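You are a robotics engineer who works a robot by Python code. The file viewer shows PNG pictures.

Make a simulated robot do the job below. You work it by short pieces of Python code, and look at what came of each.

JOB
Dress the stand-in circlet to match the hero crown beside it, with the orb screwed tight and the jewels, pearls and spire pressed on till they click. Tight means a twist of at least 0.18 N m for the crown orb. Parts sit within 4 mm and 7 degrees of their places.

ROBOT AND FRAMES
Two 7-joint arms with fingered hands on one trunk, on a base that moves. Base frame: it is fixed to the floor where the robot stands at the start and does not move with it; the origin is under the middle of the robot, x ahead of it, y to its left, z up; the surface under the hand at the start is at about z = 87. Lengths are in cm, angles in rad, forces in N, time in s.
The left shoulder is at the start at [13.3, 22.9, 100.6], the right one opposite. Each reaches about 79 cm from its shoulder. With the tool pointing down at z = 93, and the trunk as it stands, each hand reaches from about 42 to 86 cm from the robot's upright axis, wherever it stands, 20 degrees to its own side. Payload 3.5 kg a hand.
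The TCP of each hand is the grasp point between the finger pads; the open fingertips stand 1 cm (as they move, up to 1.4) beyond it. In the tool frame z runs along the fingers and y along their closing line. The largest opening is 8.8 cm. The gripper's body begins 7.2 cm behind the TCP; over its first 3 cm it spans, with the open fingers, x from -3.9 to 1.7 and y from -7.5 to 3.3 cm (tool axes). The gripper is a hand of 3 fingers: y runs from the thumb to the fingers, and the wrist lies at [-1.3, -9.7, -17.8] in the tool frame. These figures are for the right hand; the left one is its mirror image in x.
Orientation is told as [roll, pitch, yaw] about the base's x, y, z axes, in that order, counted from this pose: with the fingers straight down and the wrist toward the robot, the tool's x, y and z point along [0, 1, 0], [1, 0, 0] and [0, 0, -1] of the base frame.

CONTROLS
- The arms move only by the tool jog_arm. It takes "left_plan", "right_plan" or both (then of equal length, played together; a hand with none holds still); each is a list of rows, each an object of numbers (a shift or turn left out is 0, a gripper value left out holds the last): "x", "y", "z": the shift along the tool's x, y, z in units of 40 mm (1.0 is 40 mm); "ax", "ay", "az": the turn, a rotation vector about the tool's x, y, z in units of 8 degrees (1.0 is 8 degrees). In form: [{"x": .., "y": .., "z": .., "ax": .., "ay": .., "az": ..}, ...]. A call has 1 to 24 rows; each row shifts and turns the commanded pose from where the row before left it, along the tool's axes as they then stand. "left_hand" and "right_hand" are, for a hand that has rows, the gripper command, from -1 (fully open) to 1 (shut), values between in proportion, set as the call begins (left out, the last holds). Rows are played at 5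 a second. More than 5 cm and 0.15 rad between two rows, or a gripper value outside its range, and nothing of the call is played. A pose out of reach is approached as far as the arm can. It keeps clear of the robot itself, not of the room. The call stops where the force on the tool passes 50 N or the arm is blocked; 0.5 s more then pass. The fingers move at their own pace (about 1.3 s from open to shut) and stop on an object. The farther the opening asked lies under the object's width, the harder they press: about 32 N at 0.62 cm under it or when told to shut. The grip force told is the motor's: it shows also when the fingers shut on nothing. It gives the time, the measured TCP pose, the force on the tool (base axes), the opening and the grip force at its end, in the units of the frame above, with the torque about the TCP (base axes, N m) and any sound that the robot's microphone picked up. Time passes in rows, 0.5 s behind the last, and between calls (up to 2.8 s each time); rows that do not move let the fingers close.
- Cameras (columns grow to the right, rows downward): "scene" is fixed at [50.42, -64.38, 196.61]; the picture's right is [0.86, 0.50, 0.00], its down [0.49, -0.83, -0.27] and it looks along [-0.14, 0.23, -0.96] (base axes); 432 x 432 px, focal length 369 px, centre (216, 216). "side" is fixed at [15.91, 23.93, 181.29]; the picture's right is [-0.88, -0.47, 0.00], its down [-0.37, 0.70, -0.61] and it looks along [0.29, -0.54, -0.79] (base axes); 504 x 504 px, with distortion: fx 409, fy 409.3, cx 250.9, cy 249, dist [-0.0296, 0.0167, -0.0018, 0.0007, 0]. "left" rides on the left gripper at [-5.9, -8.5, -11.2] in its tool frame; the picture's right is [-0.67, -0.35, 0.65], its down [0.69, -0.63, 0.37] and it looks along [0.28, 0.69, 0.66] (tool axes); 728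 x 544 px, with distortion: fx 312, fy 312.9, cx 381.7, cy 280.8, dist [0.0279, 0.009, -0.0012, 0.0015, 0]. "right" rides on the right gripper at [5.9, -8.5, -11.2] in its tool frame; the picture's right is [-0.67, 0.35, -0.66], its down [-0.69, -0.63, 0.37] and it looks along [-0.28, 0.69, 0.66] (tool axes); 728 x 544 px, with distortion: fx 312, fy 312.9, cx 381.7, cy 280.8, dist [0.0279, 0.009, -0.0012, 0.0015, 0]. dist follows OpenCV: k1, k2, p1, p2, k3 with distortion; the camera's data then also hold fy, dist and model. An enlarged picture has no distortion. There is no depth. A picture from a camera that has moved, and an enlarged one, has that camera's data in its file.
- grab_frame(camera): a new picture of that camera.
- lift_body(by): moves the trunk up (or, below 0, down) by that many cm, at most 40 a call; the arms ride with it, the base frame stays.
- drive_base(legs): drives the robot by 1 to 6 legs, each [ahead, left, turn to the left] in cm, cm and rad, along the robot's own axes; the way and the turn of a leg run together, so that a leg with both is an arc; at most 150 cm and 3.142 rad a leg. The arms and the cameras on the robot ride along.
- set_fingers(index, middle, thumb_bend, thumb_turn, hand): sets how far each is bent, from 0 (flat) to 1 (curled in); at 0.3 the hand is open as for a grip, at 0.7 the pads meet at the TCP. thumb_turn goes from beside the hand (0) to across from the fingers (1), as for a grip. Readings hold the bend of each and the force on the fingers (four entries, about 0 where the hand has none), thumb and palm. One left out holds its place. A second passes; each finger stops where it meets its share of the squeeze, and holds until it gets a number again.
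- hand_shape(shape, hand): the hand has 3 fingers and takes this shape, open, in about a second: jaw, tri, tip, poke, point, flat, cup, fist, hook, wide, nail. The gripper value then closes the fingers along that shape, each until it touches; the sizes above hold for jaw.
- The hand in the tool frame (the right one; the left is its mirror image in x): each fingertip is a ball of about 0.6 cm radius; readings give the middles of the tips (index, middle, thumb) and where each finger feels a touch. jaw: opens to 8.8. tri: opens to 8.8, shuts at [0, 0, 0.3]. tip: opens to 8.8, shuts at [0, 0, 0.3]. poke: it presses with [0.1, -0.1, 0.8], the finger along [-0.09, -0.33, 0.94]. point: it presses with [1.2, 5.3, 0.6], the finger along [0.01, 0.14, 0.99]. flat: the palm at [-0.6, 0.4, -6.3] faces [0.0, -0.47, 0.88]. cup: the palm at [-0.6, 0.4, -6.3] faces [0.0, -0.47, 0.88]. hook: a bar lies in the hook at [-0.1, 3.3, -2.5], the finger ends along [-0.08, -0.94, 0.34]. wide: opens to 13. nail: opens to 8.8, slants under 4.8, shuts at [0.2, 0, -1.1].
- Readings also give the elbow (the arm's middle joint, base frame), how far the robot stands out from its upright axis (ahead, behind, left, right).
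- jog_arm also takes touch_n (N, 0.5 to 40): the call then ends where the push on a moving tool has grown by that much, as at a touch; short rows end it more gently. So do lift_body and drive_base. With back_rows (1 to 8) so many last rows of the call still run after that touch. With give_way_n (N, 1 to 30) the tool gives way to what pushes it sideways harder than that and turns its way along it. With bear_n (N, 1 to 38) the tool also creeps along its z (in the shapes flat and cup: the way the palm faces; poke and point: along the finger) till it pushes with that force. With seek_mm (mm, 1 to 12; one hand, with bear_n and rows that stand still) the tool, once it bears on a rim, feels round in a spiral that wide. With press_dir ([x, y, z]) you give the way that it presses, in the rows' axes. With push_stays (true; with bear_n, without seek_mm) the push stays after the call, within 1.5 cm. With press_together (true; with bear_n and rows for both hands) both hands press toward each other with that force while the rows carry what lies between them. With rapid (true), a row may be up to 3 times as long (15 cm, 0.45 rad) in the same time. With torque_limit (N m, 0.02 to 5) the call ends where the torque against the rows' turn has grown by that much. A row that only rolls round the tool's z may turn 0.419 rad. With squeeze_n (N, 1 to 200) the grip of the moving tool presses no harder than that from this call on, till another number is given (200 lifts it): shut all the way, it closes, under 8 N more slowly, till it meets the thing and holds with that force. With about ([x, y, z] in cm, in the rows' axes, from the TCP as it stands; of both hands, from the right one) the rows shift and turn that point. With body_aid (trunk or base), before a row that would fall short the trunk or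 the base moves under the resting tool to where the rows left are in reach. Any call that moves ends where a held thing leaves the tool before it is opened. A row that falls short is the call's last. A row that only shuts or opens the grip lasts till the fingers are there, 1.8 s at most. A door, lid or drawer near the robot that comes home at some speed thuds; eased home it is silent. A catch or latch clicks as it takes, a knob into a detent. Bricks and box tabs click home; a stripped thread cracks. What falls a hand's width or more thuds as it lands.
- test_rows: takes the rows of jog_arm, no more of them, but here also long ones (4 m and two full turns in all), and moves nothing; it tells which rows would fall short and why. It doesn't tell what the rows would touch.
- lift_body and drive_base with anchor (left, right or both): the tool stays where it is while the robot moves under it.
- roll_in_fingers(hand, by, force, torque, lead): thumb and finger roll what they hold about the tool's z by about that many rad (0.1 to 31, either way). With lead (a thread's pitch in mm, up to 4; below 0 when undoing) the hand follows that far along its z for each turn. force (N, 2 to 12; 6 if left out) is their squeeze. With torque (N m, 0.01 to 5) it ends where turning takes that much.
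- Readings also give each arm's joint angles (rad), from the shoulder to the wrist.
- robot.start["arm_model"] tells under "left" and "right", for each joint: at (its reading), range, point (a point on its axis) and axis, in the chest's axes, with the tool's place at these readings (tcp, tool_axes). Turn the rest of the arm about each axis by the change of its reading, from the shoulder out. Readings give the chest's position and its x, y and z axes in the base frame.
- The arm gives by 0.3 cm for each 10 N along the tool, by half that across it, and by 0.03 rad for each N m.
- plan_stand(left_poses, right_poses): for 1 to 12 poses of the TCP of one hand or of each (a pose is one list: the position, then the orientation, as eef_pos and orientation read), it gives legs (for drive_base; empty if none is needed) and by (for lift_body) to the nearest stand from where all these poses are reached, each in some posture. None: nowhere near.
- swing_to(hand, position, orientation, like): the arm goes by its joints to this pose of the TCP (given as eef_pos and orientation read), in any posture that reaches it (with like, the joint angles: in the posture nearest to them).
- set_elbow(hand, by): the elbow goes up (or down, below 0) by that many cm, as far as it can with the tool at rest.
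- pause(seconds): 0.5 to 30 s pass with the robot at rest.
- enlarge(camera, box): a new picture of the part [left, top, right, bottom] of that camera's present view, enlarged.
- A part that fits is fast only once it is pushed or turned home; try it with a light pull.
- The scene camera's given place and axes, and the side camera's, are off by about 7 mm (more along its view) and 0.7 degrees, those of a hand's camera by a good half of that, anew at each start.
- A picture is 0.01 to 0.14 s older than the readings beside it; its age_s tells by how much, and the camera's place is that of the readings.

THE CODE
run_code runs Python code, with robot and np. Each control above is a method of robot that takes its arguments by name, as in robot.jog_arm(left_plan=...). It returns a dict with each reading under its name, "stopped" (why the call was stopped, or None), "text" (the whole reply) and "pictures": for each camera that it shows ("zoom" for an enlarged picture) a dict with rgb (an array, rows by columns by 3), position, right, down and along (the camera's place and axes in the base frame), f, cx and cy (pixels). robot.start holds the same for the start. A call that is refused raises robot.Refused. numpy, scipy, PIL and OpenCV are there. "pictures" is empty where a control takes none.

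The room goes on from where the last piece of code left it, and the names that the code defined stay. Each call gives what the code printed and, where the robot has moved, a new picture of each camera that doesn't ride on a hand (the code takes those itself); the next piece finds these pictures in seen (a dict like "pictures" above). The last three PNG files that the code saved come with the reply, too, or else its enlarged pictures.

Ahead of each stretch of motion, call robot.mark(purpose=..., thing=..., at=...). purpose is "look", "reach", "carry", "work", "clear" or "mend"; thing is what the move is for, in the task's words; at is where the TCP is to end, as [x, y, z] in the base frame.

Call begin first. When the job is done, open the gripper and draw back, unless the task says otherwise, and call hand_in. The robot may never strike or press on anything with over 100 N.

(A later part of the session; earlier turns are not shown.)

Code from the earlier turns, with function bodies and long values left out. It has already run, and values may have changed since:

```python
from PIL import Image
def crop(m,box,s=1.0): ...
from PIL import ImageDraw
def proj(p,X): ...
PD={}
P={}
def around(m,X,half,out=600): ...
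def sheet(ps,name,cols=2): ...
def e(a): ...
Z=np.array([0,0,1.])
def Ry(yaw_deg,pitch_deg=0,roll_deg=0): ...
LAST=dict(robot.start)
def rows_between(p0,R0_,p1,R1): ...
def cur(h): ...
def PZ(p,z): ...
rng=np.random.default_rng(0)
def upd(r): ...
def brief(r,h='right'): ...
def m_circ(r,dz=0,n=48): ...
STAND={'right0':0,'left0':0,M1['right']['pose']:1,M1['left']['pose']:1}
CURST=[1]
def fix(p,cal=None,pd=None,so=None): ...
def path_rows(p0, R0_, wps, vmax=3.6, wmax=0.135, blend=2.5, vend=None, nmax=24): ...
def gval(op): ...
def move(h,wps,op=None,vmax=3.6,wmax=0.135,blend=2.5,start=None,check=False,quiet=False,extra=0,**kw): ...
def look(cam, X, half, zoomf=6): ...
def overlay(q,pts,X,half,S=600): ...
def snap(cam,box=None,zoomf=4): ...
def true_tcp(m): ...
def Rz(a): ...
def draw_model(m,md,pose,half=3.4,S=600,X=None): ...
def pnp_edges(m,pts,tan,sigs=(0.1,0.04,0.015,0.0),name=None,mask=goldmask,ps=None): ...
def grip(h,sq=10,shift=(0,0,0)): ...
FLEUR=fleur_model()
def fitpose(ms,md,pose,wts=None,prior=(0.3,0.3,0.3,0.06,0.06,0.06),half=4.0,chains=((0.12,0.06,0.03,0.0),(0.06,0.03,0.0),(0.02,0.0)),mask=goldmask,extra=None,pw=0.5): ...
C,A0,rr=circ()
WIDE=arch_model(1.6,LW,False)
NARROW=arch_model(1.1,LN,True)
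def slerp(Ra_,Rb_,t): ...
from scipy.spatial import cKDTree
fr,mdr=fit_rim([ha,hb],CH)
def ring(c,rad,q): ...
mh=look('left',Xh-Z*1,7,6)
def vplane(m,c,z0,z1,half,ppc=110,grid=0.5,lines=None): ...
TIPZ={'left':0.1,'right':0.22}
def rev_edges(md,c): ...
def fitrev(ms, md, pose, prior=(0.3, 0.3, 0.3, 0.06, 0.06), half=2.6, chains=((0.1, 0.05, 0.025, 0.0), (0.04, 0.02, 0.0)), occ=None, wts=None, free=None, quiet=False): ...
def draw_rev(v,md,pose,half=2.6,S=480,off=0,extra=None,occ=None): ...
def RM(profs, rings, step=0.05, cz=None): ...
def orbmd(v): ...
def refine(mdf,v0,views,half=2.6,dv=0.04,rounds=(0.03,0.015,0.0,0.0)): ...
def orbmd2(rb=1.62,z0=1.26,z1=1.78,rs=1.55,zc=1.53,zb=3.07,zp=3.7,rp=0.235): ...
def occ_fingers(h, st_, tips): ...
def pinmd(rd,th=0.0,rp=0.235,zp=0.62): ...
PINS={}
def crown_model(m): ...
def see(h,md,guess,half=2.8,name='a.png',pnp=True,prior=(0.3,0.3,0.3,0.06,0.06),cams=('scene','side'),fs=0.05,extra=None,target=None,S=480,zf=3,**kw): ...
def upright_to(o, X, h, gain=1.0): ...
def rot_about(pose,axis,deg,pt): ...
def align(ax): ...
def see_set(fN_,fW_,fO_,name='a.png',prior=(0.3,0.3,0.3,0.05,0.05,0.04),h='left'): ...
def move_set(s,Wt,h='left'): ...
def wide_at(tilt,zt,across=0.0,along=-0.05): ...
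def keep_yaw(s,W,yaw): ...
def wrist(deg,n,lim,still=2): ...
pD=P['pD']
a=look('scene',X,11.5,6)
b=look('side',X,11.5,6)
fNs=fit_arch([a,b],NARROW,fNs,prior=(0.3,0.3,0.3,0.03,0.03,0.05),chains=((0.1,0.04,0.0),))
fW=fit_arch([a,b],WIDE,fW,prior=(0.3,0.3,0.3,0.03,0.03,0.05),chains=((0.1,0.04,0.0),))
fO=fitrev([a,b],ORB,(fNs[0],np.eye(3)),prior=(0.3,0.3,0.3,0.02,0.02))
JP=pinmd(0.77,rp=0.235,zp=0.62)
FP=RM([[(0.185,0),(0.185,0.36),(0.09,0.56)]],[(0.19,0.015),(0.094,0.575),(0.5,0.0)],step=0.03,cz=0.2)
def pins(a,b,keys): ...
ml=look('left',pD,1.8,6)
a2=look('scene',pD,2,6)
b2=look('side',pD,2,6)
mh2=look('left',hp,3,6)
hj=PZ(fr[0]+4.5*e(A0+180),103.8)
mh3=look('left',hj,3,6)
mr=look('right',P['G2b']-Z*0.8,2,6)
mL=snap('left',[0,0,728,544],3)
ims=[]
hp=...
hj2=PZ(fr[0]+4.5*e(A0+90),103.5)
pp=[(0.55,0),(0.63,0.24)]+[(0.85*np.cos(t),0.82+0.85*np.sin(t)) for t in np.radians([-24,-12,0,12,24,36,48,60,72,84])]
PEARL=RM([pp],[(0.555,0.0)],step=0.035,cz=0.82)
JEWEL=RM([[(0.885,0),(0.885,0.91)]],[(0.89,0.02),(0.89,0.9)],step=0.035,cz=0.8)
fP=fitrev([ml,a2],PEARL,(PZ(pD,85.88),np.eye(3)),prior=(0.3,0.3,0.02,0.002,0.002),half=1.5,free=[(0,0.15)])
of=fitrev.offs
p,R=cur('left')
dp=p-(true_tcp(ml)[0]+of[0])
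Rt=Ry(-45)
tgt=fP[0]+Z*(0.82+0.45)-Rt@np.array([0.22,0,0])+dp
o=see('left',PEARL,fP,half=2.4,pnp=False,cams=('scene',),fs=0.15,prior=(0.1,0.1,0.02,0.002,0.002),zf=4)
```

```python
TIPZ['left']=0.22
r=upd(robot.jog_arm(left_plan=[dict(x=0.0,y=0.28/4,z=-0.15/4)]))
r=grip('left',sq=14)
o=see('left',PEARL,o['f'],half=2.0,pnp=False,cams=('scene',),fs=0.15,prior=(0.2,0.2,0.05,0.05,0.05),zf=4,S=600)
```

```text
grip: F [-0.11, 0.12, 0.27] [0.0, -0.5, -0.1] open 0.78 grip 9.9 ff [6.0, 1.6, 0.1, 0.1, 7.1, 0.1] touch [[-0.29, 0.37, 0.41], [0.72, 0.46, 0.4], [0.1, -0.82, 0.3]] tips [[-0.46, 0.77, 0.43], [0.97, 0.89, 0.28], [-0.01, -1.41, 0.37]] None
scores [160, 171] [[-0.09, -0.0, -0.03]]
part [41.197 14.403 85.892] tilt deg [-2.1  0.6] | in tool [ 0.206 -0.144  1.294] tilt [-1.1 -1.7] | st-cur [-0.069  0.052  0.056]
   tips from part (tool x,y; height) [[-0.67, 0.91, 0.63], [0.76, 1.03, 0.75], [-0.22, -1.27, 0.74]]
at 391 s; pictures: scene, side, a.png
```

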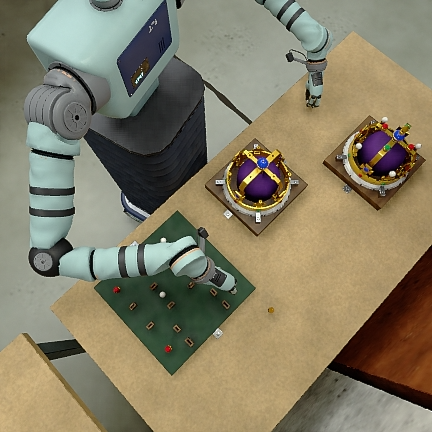

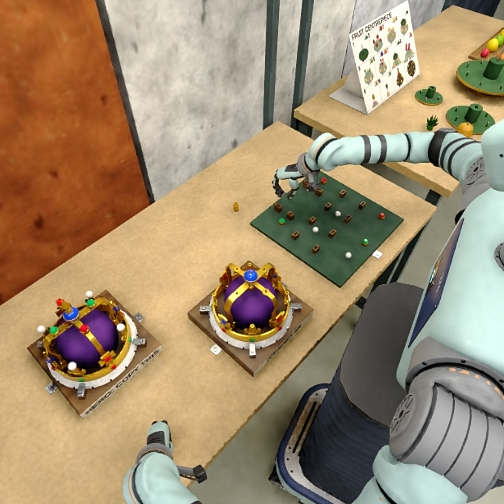

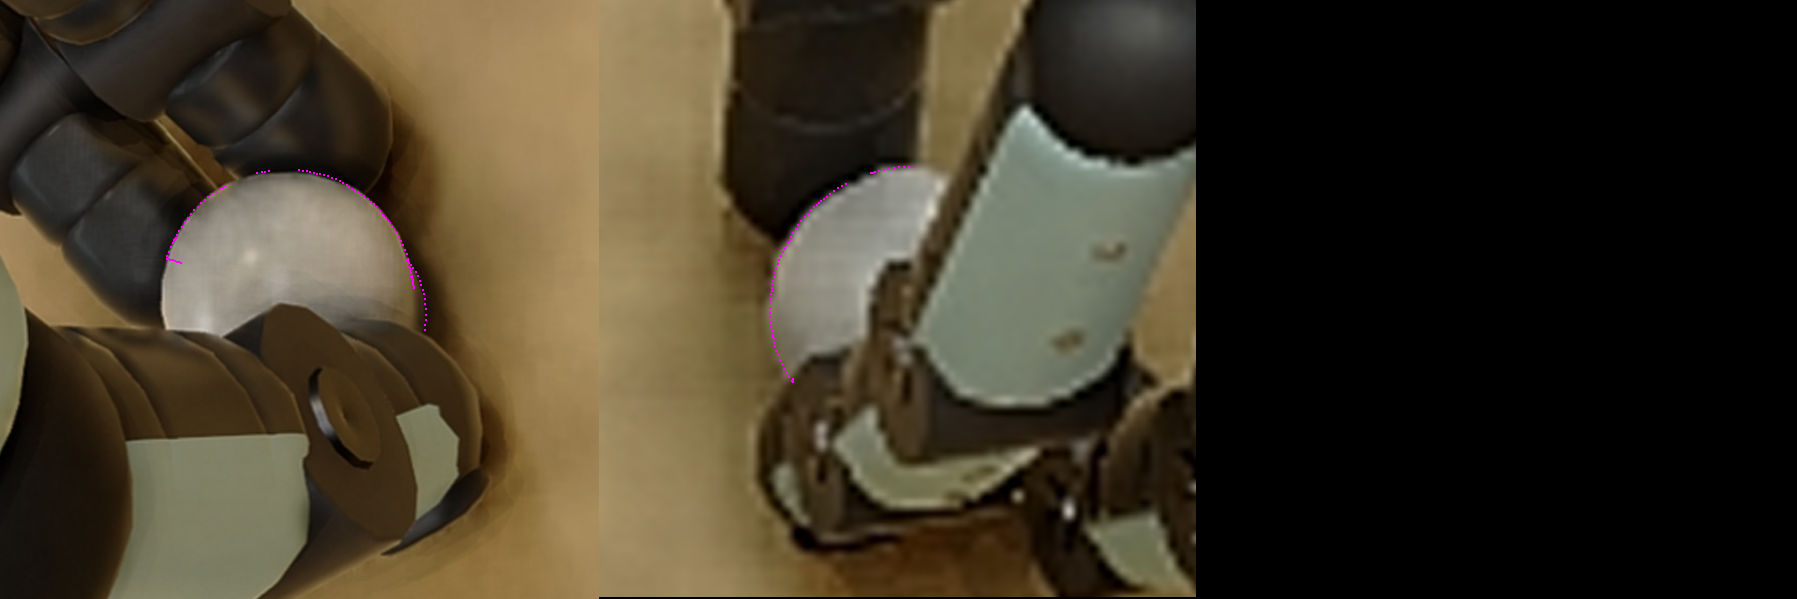

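```python
def hand_spheres(h,op):
    y=op/2+0.6; S_=[]
    for x,s in ((0.5,1),(-0.95,1),(0,-1)):
        t_=np.array([x,s*y,0.35]); 
        for d,r_ in (([0,0,0],0.65),([0,s*0.3,-0.7],0.75),([0,s*0.45,-1.4],0.85),([0,s*0.9,-2.4],0.9),([0,s*1.25,-3.4],0.95),([0,s*1.5,-4.6],1.05)): S_.append(np.r_[t_+d,r_])
    S_+=[[0.9,2.4,-6.3,1.2],[-1.1,2.4,-6.3,1.2],[-0.6,1.0,-8.3,2.3],[-0.8,-2.3,-10.5,2.8],[-1,-6,-14,3.4],[-1.3,-9.7,-17.8,4.6],[-0.2,-3.6,-5.8,1.5],[-0.5,-4.8,-8,2.0],[-0.8,-5.3,-10,2.4],[6.2,-9.2,-11.9,2.2]]
    S_=np.array(S_,float)
    if h=='left': S_[:,0]*=-1
    return S_
def sph(c,r_,n=60):
    v=rng.normal(size=(n,3)); return c+v/np.linalg.norm(v,axis=1)[:,None]*r_
PLACED={}
def crown_cloud(skip=None):
    L=[WIDE['pts'][::2]@fW[1].T+fW[0],NARROW['pts'][::2]@fNs[1].T+fNs[0],sph(fO[0]+Z*1.53,1.6,300),[fO[0]+Z*3.7]]
    for a_ in (0,90,180,270): L.append([P['S%d'%a_]+e(A0+a_+90)*t+Z*z for t in np.linspace(-1.8,1.8,7) for z in (1,2.5,3.5,4.6)])
    for a_ in (45,135,225,315):
        L.append([P['S%d'%a_]+e(A0+a_+90)*t+Z*z for t,z in ((-1.7,2.4),(1.7,2.4),(-1,2.6),(1,2.6))])
    for k,v in PINS.items():
        if k!=skip and k!='stud': L.append(sph(v+Z*0.85,0.95,80) if k in PLACED else [v+Z*0.6])
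    L.append([PZ(C,93.5+6*np.cos(t))+6.3*np.sin(t)*e(a_) for t in np.linspace(0,1.5,8) for a_ in range(0,360,15)])
    L.append([PZ(fr[0],z)+r_*e(a_) for z,r_ in ((93,9.6),(99,9.6),(103,8),(105,5.4),(107,1),(110.2,0)) for a_ in range(0,360,15)])
    if 'spire' in PLACED: L.append([fO[0]+Z*z+0.8*e(a_) for z in (3.5,4.5,5.5,6.5,7) for a_ in range(0,360,60)])
    return cKDTree(np.vstack(L))
def clearance(h,poses,op,skip=None,part=None):
    T=crown_cloud(skip); S_=hand_spheres(h,op); out=[]
    if part is not None: S_=np.vstack([S_,part])
    for p_,R_ in poses:
        d=T.query(S_[:,:3]@R_.T+p_)[0]-S_[:,3]; out.append((round(float(d.min()),1),int(d.argmin())))
    return out
PT=o['tool']; p,R=cur('left'); Rt=Ry(-60); dp=p-o['st'][0]
tgt=PINS['p45']+Z*1.25-Rt@PT[0]+dp
wps=[(p+Z*4,R),(p+np.array([2.5,-9,14]),slerp(R,Rt,0.4)),(tgt+np.array([0.8,4,4.5]),Rt),(tgt+Z*1.2,Rt),(tgt,Rt)]
rows,poses=path_rows(p,R,wps,3.4,0.135,3); cl=clearance('left',poses,1.2,'p45',[0.2,-0.1,0.5,0.9]); print(cl)
if min(c[0] for c in cl)>0.8:
    robot.mark(purpose='carry',thing='pearl',at=[float(x) for x in tgt-Z*1.25])
    r=move('left',wps,vmax=3.4,blend=3,check=True,squeeze_n=18); print(r['left_finger forces'],r.get('left_touch'))
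    o=see('left',PEARL,PT,half=2.0,target=PINS['p45'],extra=m_circ(0.09,0.57,16)[0]+PINS['p45'],prior=(0.2,0.2,0.2,0.08,0.08),zf=4,S=550)
```

```text
[(15.9, 11), (15.9, 19), (14.8, 11), (13.9, 11), (13.4, 11), (13.3, 9), (13.2, 8), (11.6, 1), (9.1, 1), (6.9, 0), (5.5, 0), (5.0, 12), (3.8, 13), (2.7, 4), (2.4, 4)]
t 394.2 stopped: None | pos [47.7, -17.92, 99.9] rpy [  0.     0.29 -59.93] F [0.4, -0.2, -0.6] T [-0.03, -0.01, 0.03] open 0.39 grip 13.5
    left_touch : [[-0.03, -0.28, 0.26], [0.87, 0.97, 0.37], [0.2, -0.55, 0.17]]
    left joints allow a turn about the tool's z of : [1.745, -1.92]
   rows 15 err [-0.172 -0.104 -0.009] deg [0.25 0.14 0.07] q [0.789, 0.506, -0.759, 1.616, 1.363, -1.356, 0.265] tips [[-0.32, -0.62, 0.02], [0.91, 1.22, 0.45], [0.23, -0.92, 0.2]]
[8.5, 11.0, 0.0, 0.1, 9.6, 0.0] [[-0.03, -0.28, 0.26], [0.87, 0.97, 0.37], [0.2, -0.55, 0.17]]
pnp [ 0.105  0.009 -0.001] [-1.9  2.  -2.6] n 1831 score 872
scores [74, 93] [[-0.0, 0.0, -0.01]]
part [ 47.767 -17.582  98.7  ] tilt deg [3.3 2.2] | in tool [ 0.103 -0.31   1.239] tilt [ 3.9 -0.4] | st-cur [0.136 0.016 0.038]
   tips from part (tool x,y; height) [[-0.42, -0.31, 0.97], [0.81, 1.53, 0.61], [0.13, -0.61, 0.83]] OFF [-0.142 -0.046  1.278]
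at 394 s; pictures: scene, side, a.png
```

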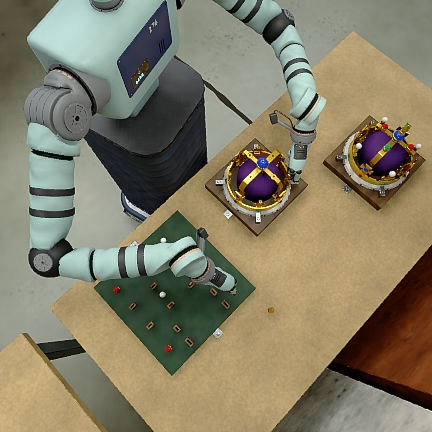

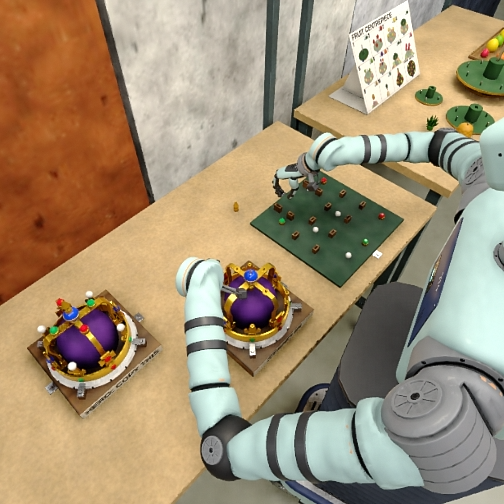

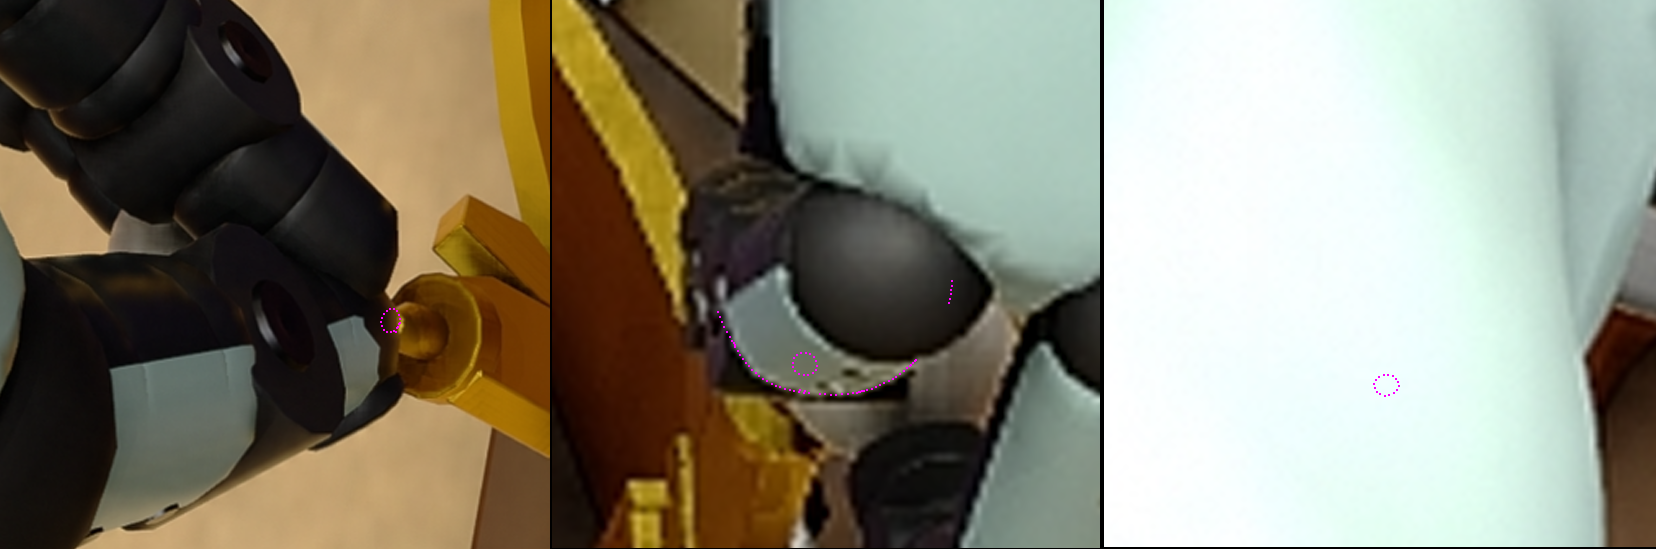

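```python
st_=o['st']; Xp=st_[0]+st_[1]@np.array([1.0,0.0,0.45])
a=look('scene',Xp,4,6); m=look('left',Xp,3,6); PD[m['pose']]=PD[o['m']['pose']]; mr=snap('right',[0,0,728,544],2)
tp=(np.array(LAST['left_fingertips'])+[0,0,0.22])@st_[1].T+st_[0]
sheet([overlay(fix(v),np.vstack([ring(c,0.6,fix(v))[::2] for c in tp]+[ring(Xp,0.85,fix(v))]),Xp,3.2,800)[0] for v in (m,a)],'a.png',2)
print(LAST['text'][:700])
```

```text
t: 394.2
left_eef_pos: [47.7, -17.92, 99.9]
left_orientation: [0.0, 0.005, -1.046]
left_ft_force: [0.4, -0.2, -0.6]
left_wrist_torque: [-0.03, -0.01, 0.03]
left_opening: 0.39
left_gripper_force: 13.5
left_shape: jaw
left_bend: [0.74, 0.63, 0.66, 1.0]
left_finger forces: [8.5, 11.0, 0.0, 0.1, 9.6, 0.0]
left_fingertips: [[-0.32, -0.62, 0.02], [0.91, 1.22, 0.45], [0.23, -0.92, 0.2]]
left_touch: [[-0.03, -0.28, 0.26], [0.87, 0.97, 0.37], [0.2, -0.55, 0.17]]
left_joint angles: [0.789, 0.506, -0.759, 1.616, 1.363, -1.356, 0.265]
left_elbow: [25.44, 12.41, 113.3]
right_eef_pos: [46.92, -54.26, 98.96]
right_orientation: [0.0, 0.004, 0.003]
right_ft_force: [0.4, -0.5, 0.4]
right_wrist_torque: [-0.03,
at 394 s; pictures: a.png
```

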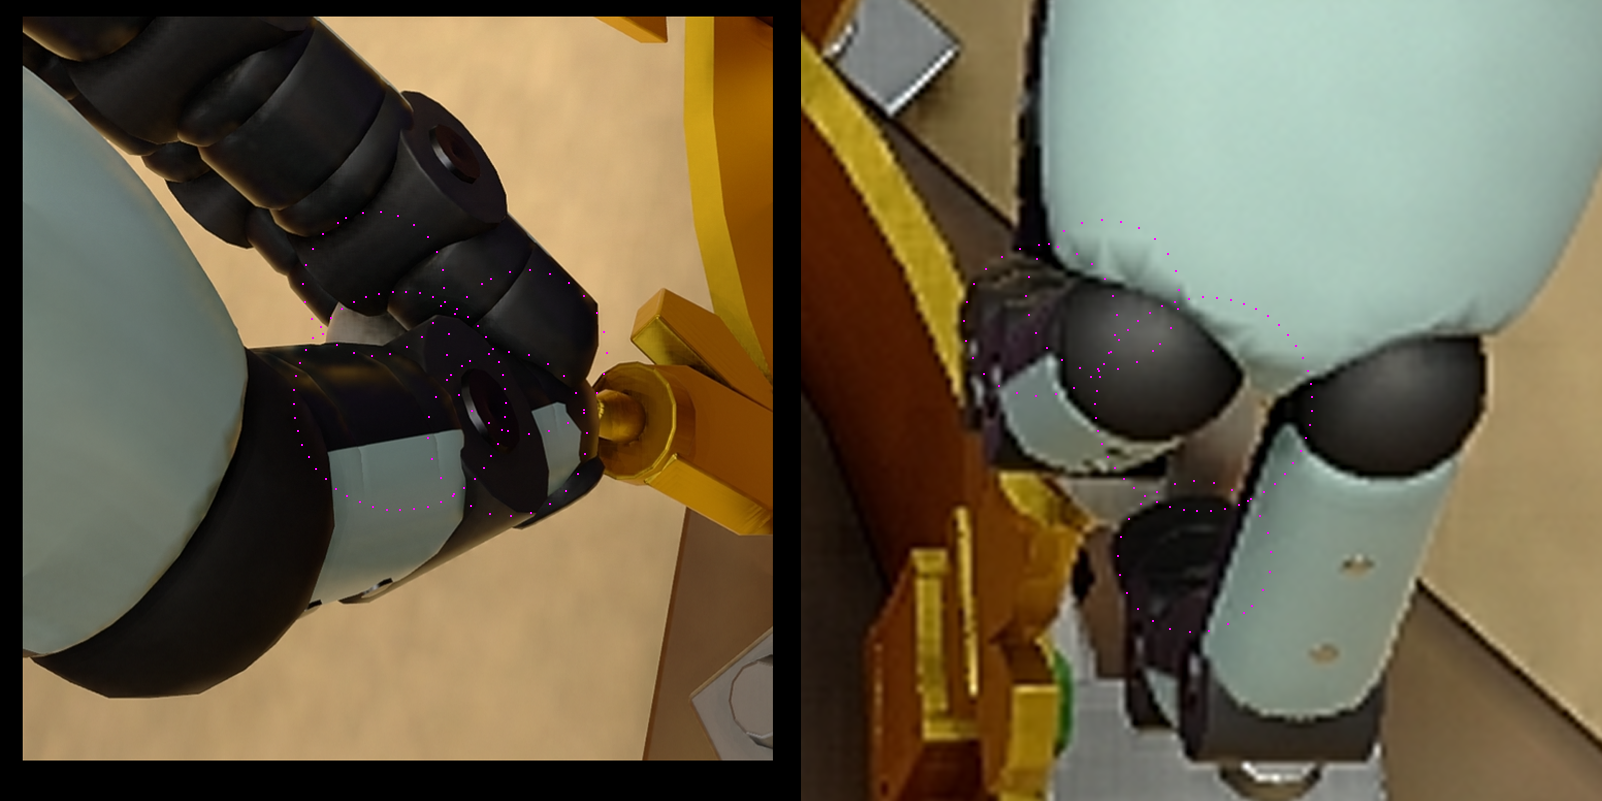

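```python
Xp=st_[0]+st_[1]@np.array([0.55,0.17,0.5])
def enh(c,g=0.6):
    im=(255*(c['rgb']/255.)**g).astype(np.uint8); return dict(c,rgb=im)
ca=around(fix(a),Xp,1.6,800) if False else None
qa=fix(a); qm=fix(m)
def cropX(q,X,half,S):
    d=(X-q['position'])@q['along']; uv=proj(q,X); h=half*q['f']/d; return crop(q,[uv[0]-h,uv[1]-h,uv[0]+h,uv[1]+h],S/(2*h))
ca=cropX(qa,Xp,1.6,800); cm=cropX(qm,Xp,1.6,800)
ims=[]
for c in (cm,ca):
    im=Image.fromarray(enh(c)['rgb']); dr=ImageDraw.Draw(im); base=Xp-Z*0.82
    a_,_=rev_edges(PEARL,c['position']-base)
    for u_,v_ in proj(c,a_+base): dr.point([(u_,v_),(u_+1,v_),(u_,v_+1)],fill=(255,0,255))
    ims.append(im)
sheet(ims,'a.png',2); print(Xp, Xp-PINS['p45'])
```

```text
[ 48.396 -17.776  99.436] [ 0.487 -0.239  2.015]
at 394 s; pictures: a.png
```

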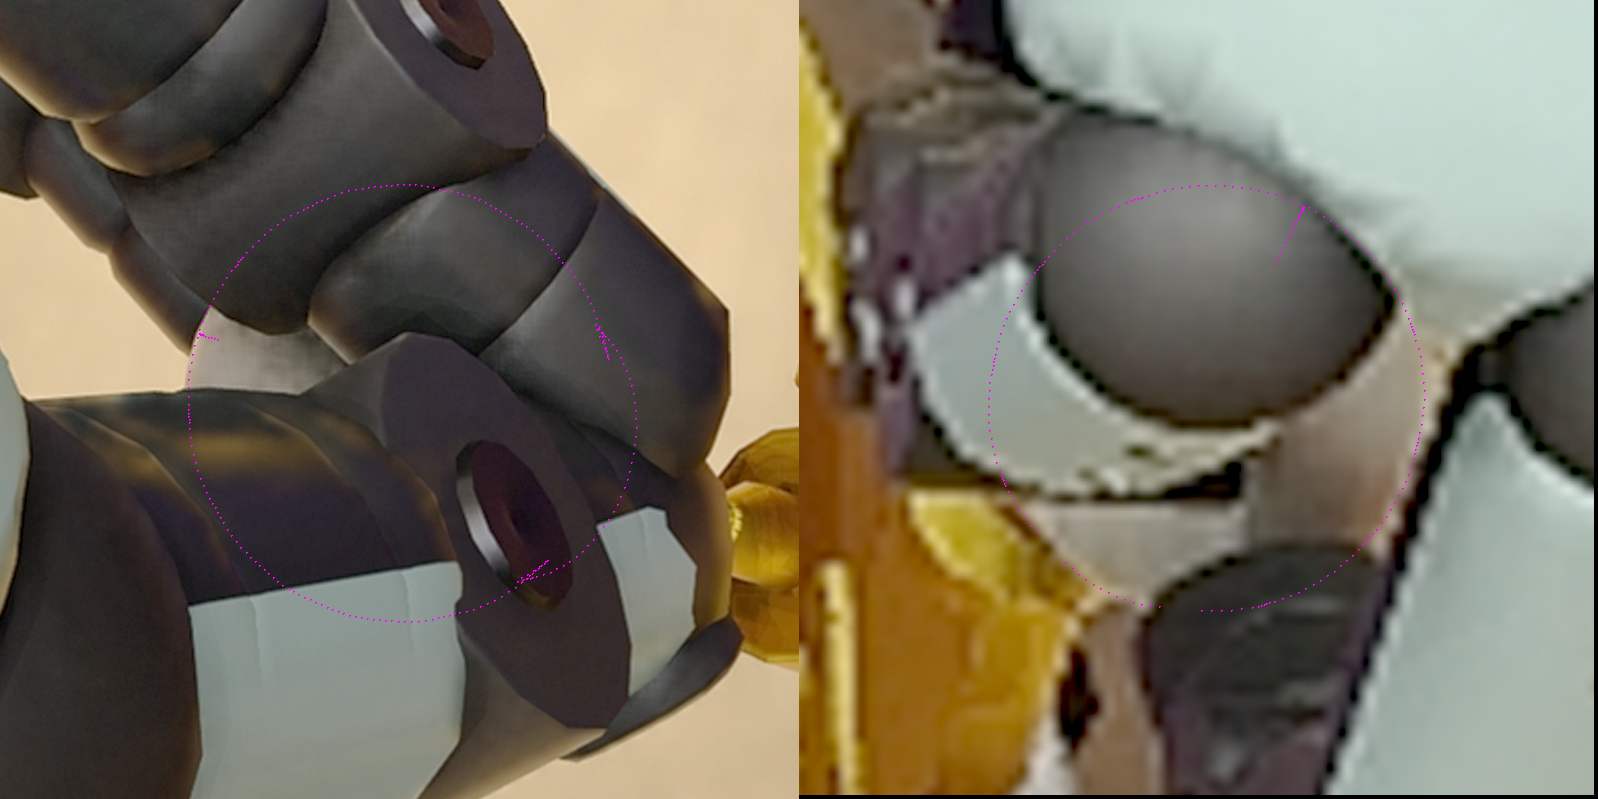

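```python
p,R=cur('left'); d=PINS['p45']+Z*(0.72+0.82)-Xp
r=move('left',[(p+d,R)],vmax=0.35); print(r['left_finger forces'],r.get('left_touch'))
def whitefit(h,loc,cams=('scene',),half=1.6,S=700,pin=None,fit=True):
    m=snap(h,[0,0,728,544],4); STAND.setdefault(m['pose'],CURST[0]); pnp_edges(m,*crown_model(m),ps=(0.15,0.002)); st_=true_tcp(m)
    X=st_[0]+st_[1]@np.array(loc); vs=[m]+[look(c,X,2.5,6) for c in cams]; ims=[]
    for v in vs:
        c=cropX(fix(v),X,half,S); im=Image.fromarray(enh(c)['rgb']); dr=ImageDraw.Draw(im); base=X-Z*0.82
        a_,_=rev_edges(PEARL,c['position']-base)
        for u_,v_ in proj(c,a_+base): dr.point([(u_,v_),(u_+1,v_),(u_,v_+1)],fill=(255,0,255))
        if pin is not None:
            for u_,v_ in proj(c,FP['pts']+pin): dr.point([(u_,v_),(u_+1,v_),(u_,v_+1)],fill=(0,255,255))
        ims.append(im)
    sheet(ims,'a.png',len(ims)); print('centre',X,'foot-pin',None if pin is None else X-Z*0.82-pin,'st-cur',st_[0]-cur(h)[0]); return X,st_
Xp,st_=whitefit('left',[0.55,0.17,0.5],pin=PINS['p45'])
```

```text
t 395.9 stopped: None | pos [47.33, -17.55, 99.41] rpy [  0.     0.17 -59.93] F [0.3, -0.4, 0.6] T [-0.01, -0.01, -0.02] open 0.55 grip 15.1
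    left_touch : [[-0.19, -0.27, 0.1], [0.64, 0.99, 0.44], [0.09, -0.61, 0.16]]
    left joints allow a turn about the tool's z of : [1.92, -1.92]
   rows 3 err [ 0.117  0.131 -0.015] deg [-0.1  -0.06 -0.  ] q [0.77, 0.517, -0.763, 1.637, 1.354, -1.351, 0.267] tips [[-0.47, -0.47, -0.13], [0.91, 1.14, 0.41], [0.1, -0.98, 0.16]]
[9.1, 12.5, 0.0, 0.1, 11.3, 0.1] [[-0.19, -0.27, 0.1], [0.64, 0.99, 0.44], [0.09, -0.61, 0.16]]
pnp [0.033 0.007 0.015] [-1.   0.3 -0.8] n 1892 score 917
centre [ 47.89  -17.49   99.007] foot-pin [-0.02   0.047  0.766] st-cur [-0.001 -0.067  0.098]
at 396 s; pictures: scene, side, a.png
```

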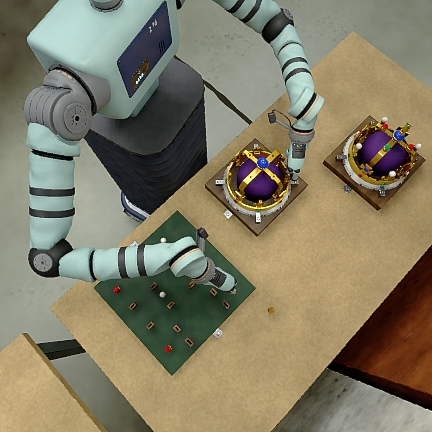

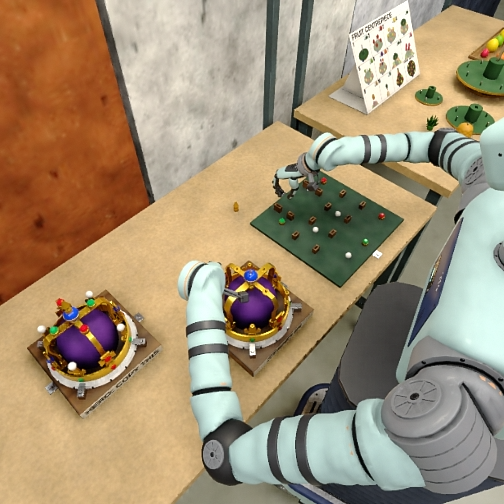

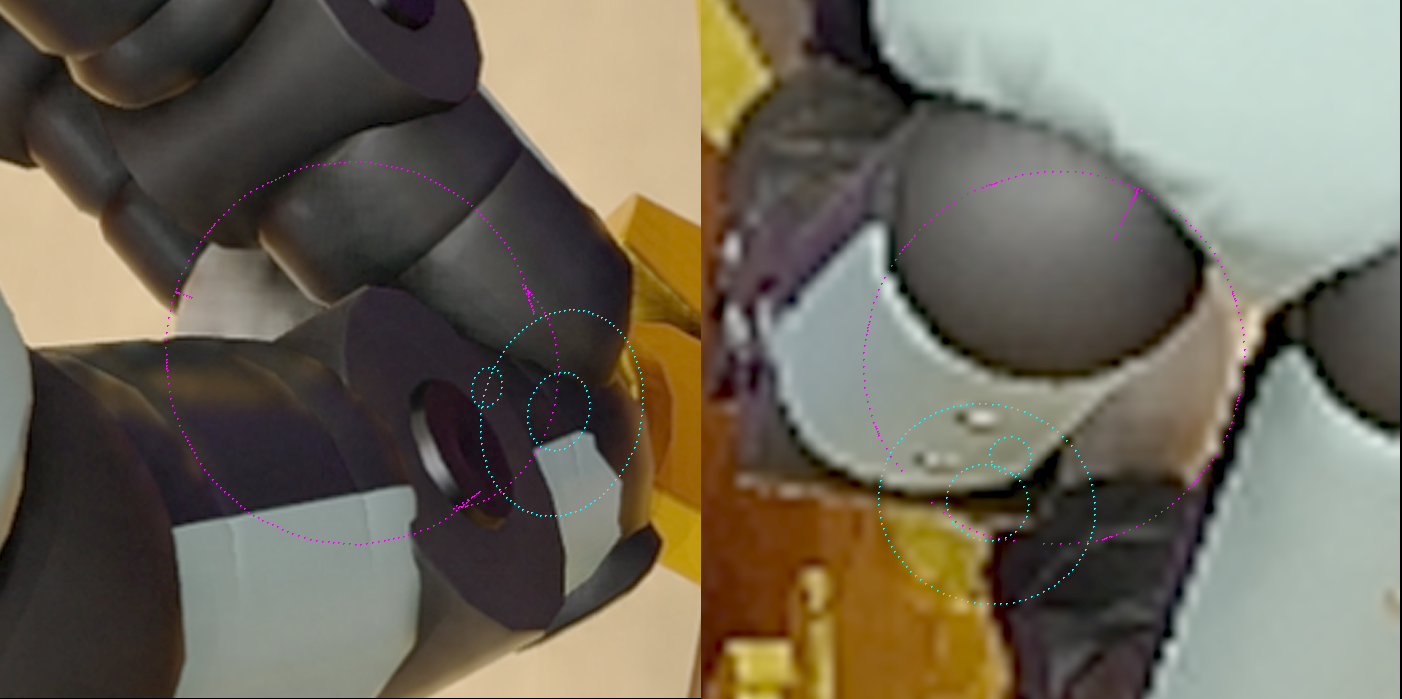

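```python
p,R=cur('left'); z0=p[2]
robot.mark(purpose='work',thing='pearl',at=[float(x) for x in p-Z*0.77])
rows=[rows_between(p,R,p+np.array([0.1,-0.08,-0.05]),R)]+[{'x':0.0}]*8
r=upd(robot.jog_arm(left_plan=rows,bear_n=3)); brief(r,'left'); print(r['left_finger forces'],r['left_fingertips'])
Xp,st_=whitefit('left',[0.48,0.07,0.5],pin=PINS['p45'])
```

```text
t 398.2 stopped: None | pos [47.43, -17.64, 98.72] rpy [  0.11   0.17 -59.93] F [0.6, -0.2, 2.1] T [-0.02, -0.08, 0.02] open 0.52 grip 12.2
    left_mean force : [0.15, -0.14, 0.83]
    left_touch : [[-0.01, -0.24, 0.19], [0.8, 0.85, 0.46], [0.12, -0.66, 0.2]]
    right_mean force : [0.04, -0.04, -0.04]
    left joints allow a turn about the tool's z of : [1.745, -1.92]
    heard : snap
[13.7, 14.1, 0.0, 0.0, 9.8, 0.1] [[-0.41, -0.6, -0.16], [0.9, 1.08, 0.41], [0.14, -1.08, 0.17]]
pnp [0.037 0.018 0.051] [-0.6  0.8 -1.7] n 1853 score 870
centre [ 47.946 -17.484  98.256] foot-pin [0.037 0.053 0.015] st-cur [ 0.065 -0.024  0.036]
at 398 s; pictures: scene, side, a.png
```

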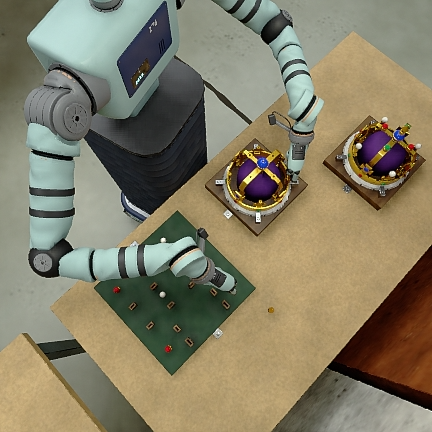

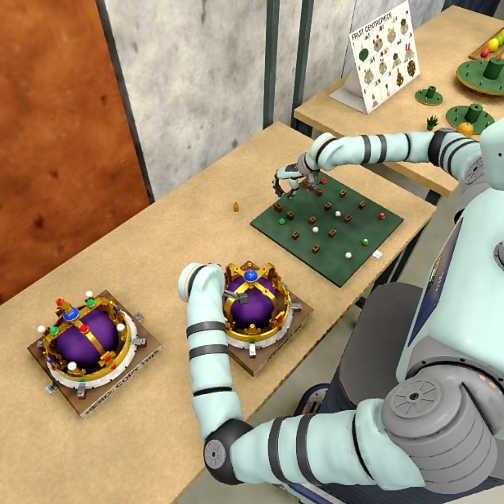

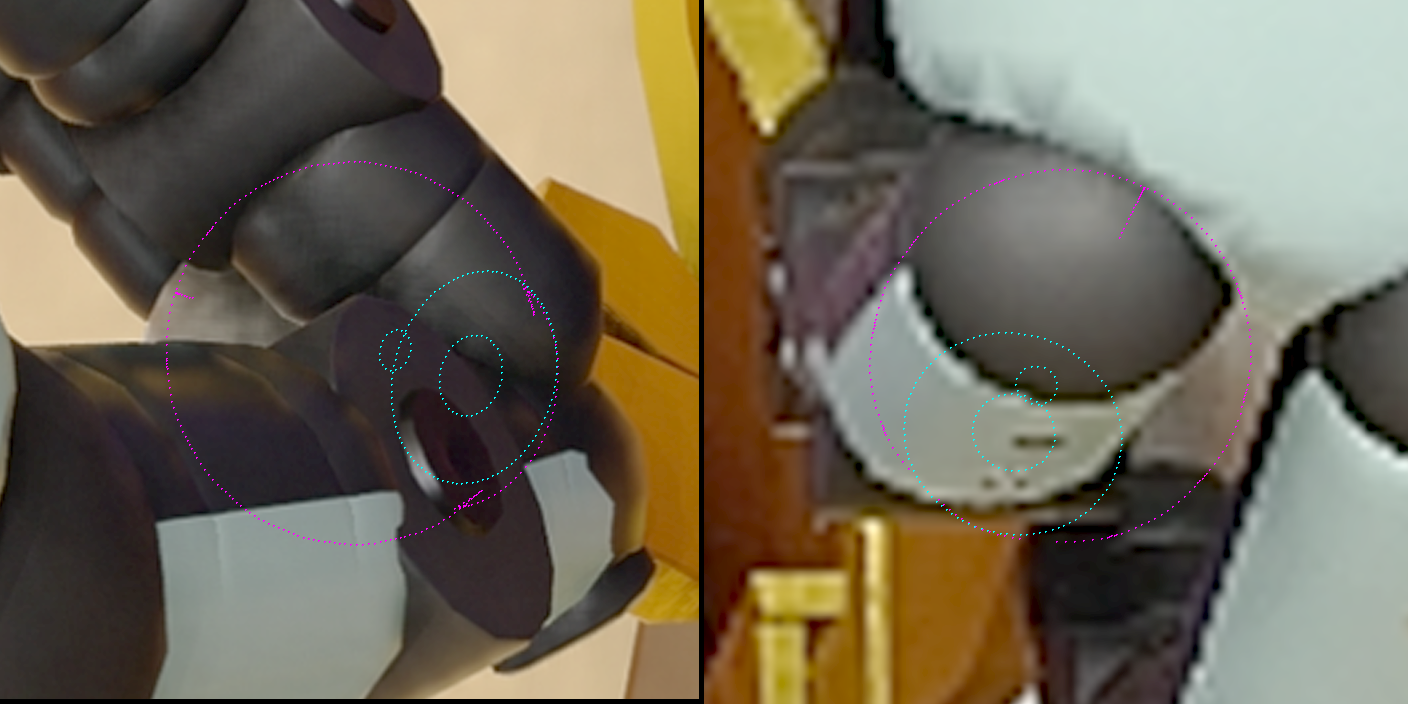

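```python
def fleur_pose(vs,a_,guess=None,prior=(0.3,0.3,0.4,0.06,0.06,0.03)):
    g=guess or (PZ(P['S%d'%a_],97.44),Rz(A0+a_+90))
    return fitpose(vs,FLEUR,g,prior=prior,half=4.0,chains=((0.2,0.1,0.04,0.0),(0.06,0.02,0.0)))
print(FLEUR['pts'].min(0),FLEUR['pts'].max(0))
m0=look('left',PZ(P['S45'],96),3.5,6); a0=look('scene',PZ(P['S45'],96),3.5,6); p,R=cur('left')
r=upd(robot.jog_arm(left_plan=[rows_between(p,R,p+Z*0.2,R)]*2+[{'x':0.0}]*2)); brief(r,'left')
m1=look('left',PZ(P['S45'],96),3.5,6); a1=look('scene',PZ(P['S45'],96),3.5,6)
sheet([around(v,PZ(P['S45'],95.5),3,480) for v in (m0,a0,m1,a1)],'a.png',2)
```

```text
[-1.87  -0.487 -5.68 ] [1.87  0.487 0.   ]
t 399.5 stopped: None | pos [47.45, -17.66, 98.99] rpy [  0.     0.29 -59.93] F [0.7, -0.1, -0.4] T [0.01, -0.02, 0.01] open 0.34 grip 16.4
    left_mean force : [-0.14, -0.4, -0.5]
    left_touch : [[0.16, -0.18, 0.27], [1.08, 0.81, 0.35], [0.14, -0.68, 0.3]]
    right_mean force : [0.07, -0.15, 0.19]
    left joints allow a turn about the tool's z of : [1.745, -1.92]
at 400 s; pictures: scene, side, a.png
```

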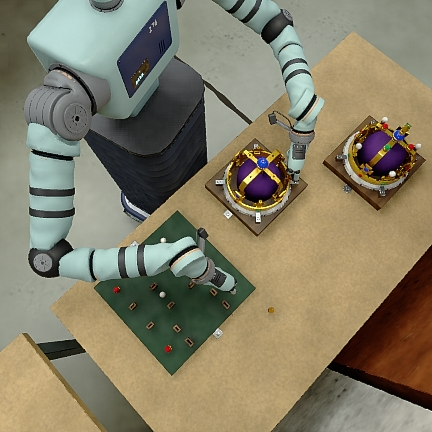

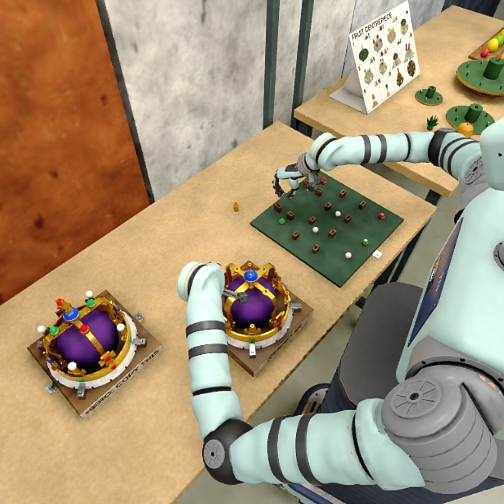

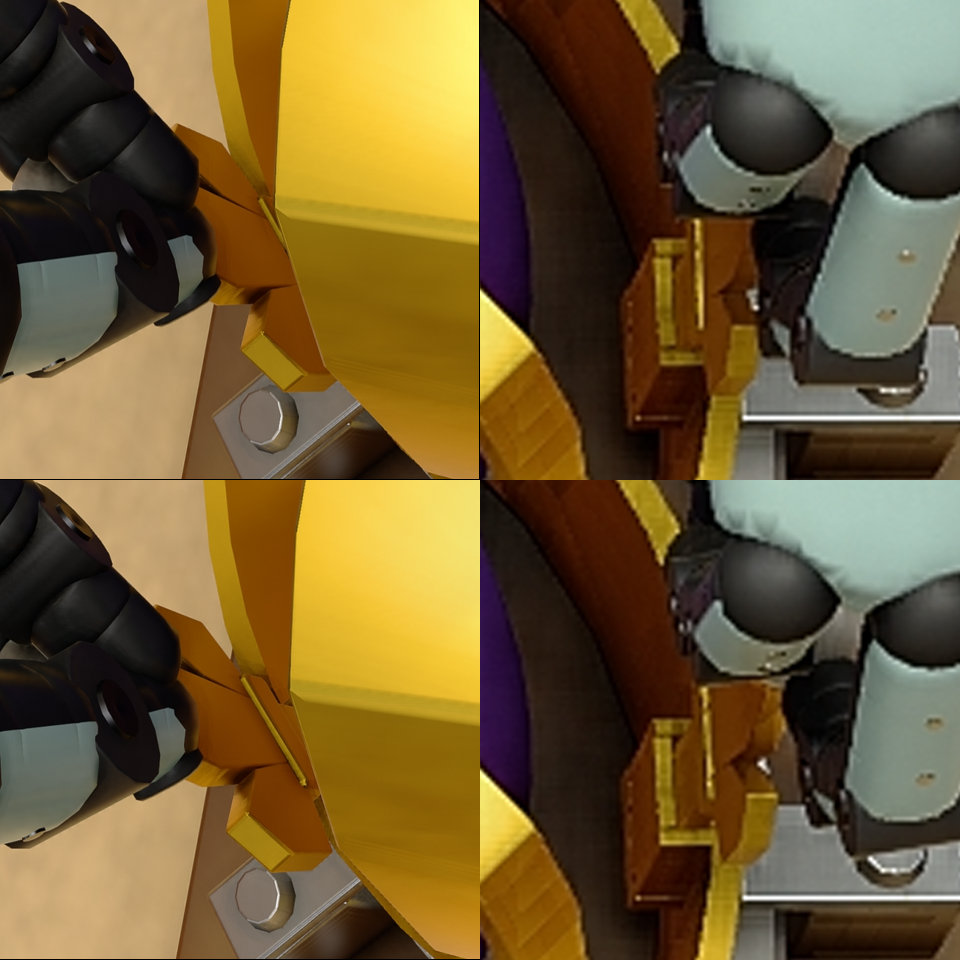

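```python
m=snap('left',[0,0,728,544],4); STAND.setdefault(m['pose'],CURST[0]); pnp_edges(m,*crown_model(m),ps=(0.15,0.002))
def fl_info(f_,a_):
    Rk=Rz(A0+a_); top=Rk.T@(f_[0]-P['S%d'%a_]); tip=Rk.T@(f_[0]-f_[1][:,2]*5.68-P['S%d'%a_]); print('fleur',a_,'top (radial,tang,z)',top,'foot',tip,'lean',np.degrees(Rk.T@f_[1][:,2])[:2].round(1)); return top
f_=fleur_pose([m,a1],45,(PZ(P['S45']+0.2*e(A0+45),97.75),Rz(A0+135))); top=fl_info(f_,45)
sheet([draw_model(v,FLEUR,f_,3.5,500) for v in (m,a1)],'b.png',2)
```

```text
pnp [-0.002  0.015  0.029] [ 1.3  0.7 -1.8] n 1860 score 889
scores [167, 209]
fleur 45 top (radial,tang,z) [0.33  0.072 4.235] foot [-0.018  0.083 -1.434] lean [ 3.5 -0.1]
at 400 s; pictures: b.png
```

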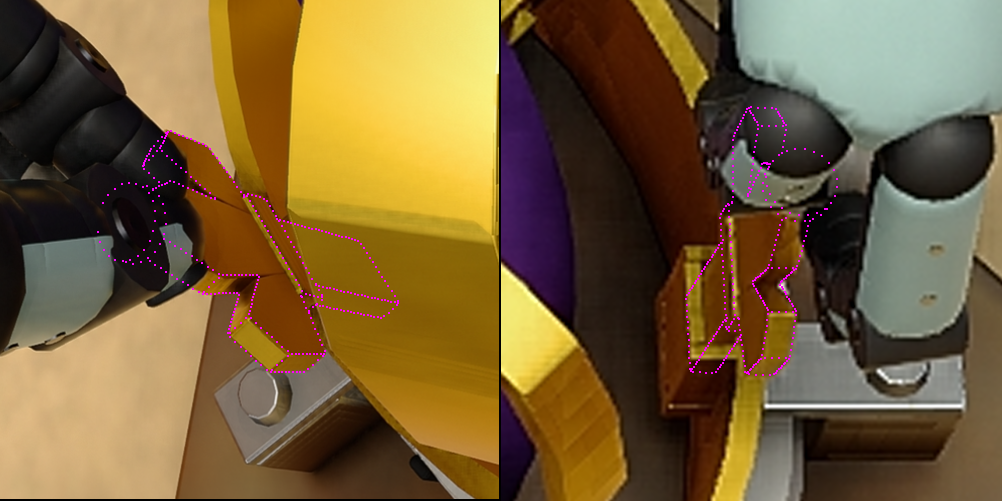

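```python
p,R=cur('left'); rad=e(A0+45)
p1=p-0.33*rad-0.07*e(A0+135)-Z*0.38
r=upd(robot.jog_arm(left_plan=path_rows(p,R,[(p1,R)],0.2)[0]+[{'x':0.0}]*2,touch_n=3)); brief(r,'left')
p,R=cur('left')
robot.mark(purpose='clear',thing='pearl',at=[float(x) for x in p+Z*5])
r=upd(robot.jog_arm(left_plan=[{'x':0.0},rows_between(p,R,p-0.2*rad,R),{'x':0.0}],left_hand=gval(3.4))); brief(r,'left'); print(r['left_fingertips'])
m=snap('left',[0,0,728,544],4); STAND.setdefault(m['pose'],CURST[0]); pnp_edges(m,*crown_model(m),ps=(0.15,0.002)); a1=look('scene',PZ(P['S45'],96.5),4,6)
f_=fleur_pose([m,a1],45); top=fl_info(f_,45)
fp=fitrev([m,a1],PEARL,(f_[0],np.eye(3)),half=1.5,prior=(0.2,0.2,0.2,0.002,0.002),occ=occ_fingers('left',true_tcp(m),r['left_fingertips'])); print('pearl',Rz(A0+45).T@(fp[0]-P['S45']))
sheet([draw_model(v,FLEUR,f_,3.5,500) for v in (m,a1)]+[draw_rev(v,PEARL,fp,2.5,500) for v in (m,a1)],'b.png',2)
```

```text
t 400.7 stopped: stopped in row 3 (left hand): the force on the tool changed by as much as was asked; the commanded pose now lies on the row's line, as far along as the tool got | pos [47.37, -18.0, 98.99] rpy [ -0.06   0.   -60.16] F [-3.3, -5.3, 1.4] T [0.01, -0.02, -0.03] open 0.09 grip 14.1
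    left_touch : [None, [1.06, 0.27, 0.42], None]
    left joints allow a turn about the tool's z of : [1.745, -1.92]
    stopped in row 3 (left hand) : the force on the tool changed by as much as was asked; the commanded pose now lies on the row's line, as far along as the tool got
t 403.1 stopped: None | pos [47.22, -17.82, 98.92] rpy [  0.     0.29 -59.87] F [0.4, 0.2, 0.3] T [-0.01, -0.01, -0.01] open 3.2 grip 0.0
    left joints allow a turn about the tool's z of : [1.92, -1.92]
[[-0.46, 2.26, 0.39], [0.84, 2.37, 0.32], [-0.06, -2.47, 0.28]]
pnp [-0.     0.089  0.003] [-2.1  1.  -2.4] n 1892 score 899
scores [120, 91]
fleur 45 top (radial,tang,z) [-0.084 -1.777  2.947] foot [ 0.469 -1.877 -2.705] lean [-5.6  1. ]
scores [20, 21] []
pearl [-0.158 -1.724  2.923]
at 403 s; pictures: scene, side, b.png
```

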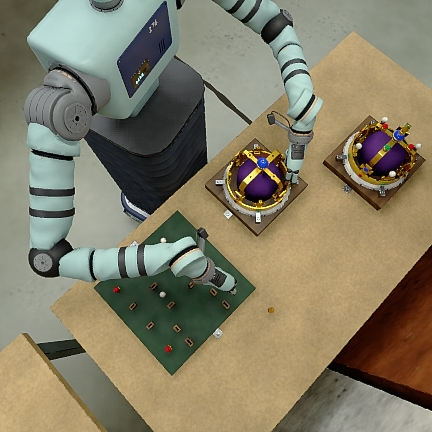

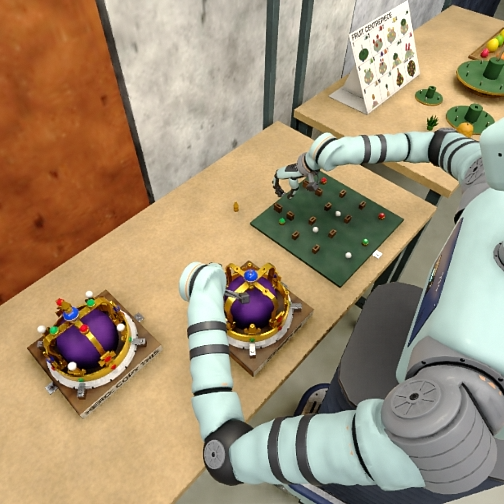

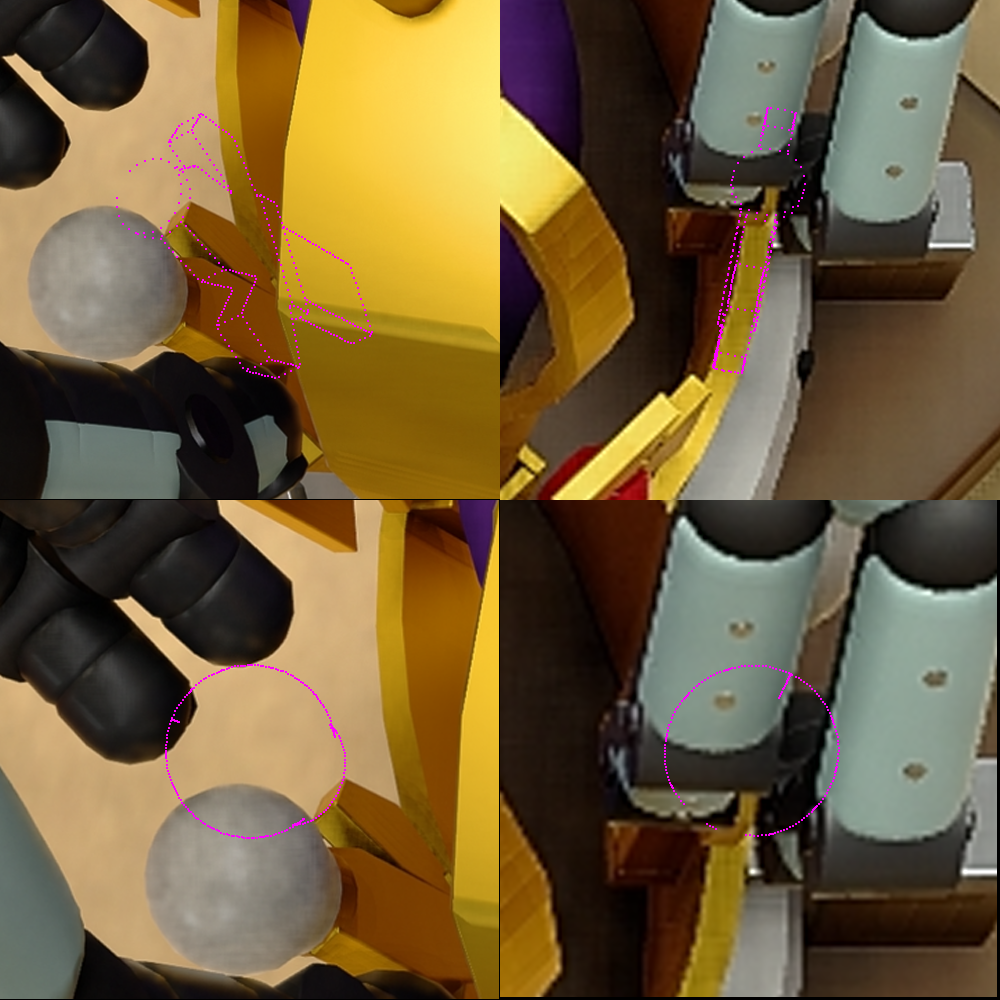

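```python
f_=fitpose([m],FLEUR,(PZ(P['S45'],97.44),Rz(A0+135)),prior=(0.2,0.15,0.15,0.06,0.03,0.03),half=4.0,chains=((0.1,0.04,0.0),(0.05,0.02,0.0))); top=fl_info(f_,45)
fp=fitrev([m],PEARL,(PZ(P['S45'],97.44),np.eye(3)),half=1.5,prior=(0.3,0.3,0.1,0.002,0.002)); print('pearl',Rz(A0+45).T@(fp[0]-P['S45']))
sheet([draw_model(m,FLEUR,f_,3.5,600),draw_rev(m,PEARL,fp,2.5,600)],'b.png',2)
```

```text
scores [77, 77]
fleur 45 top (radial,tang,z) [-0.028  0.06   3.933] foot [ 0.086 -0.051 -1.745] lean [-1.1  1.1]
scores [144, 144] []
pearl [ 0.11  -0.095  3.755]
at 403 s; pictures: b.png
```

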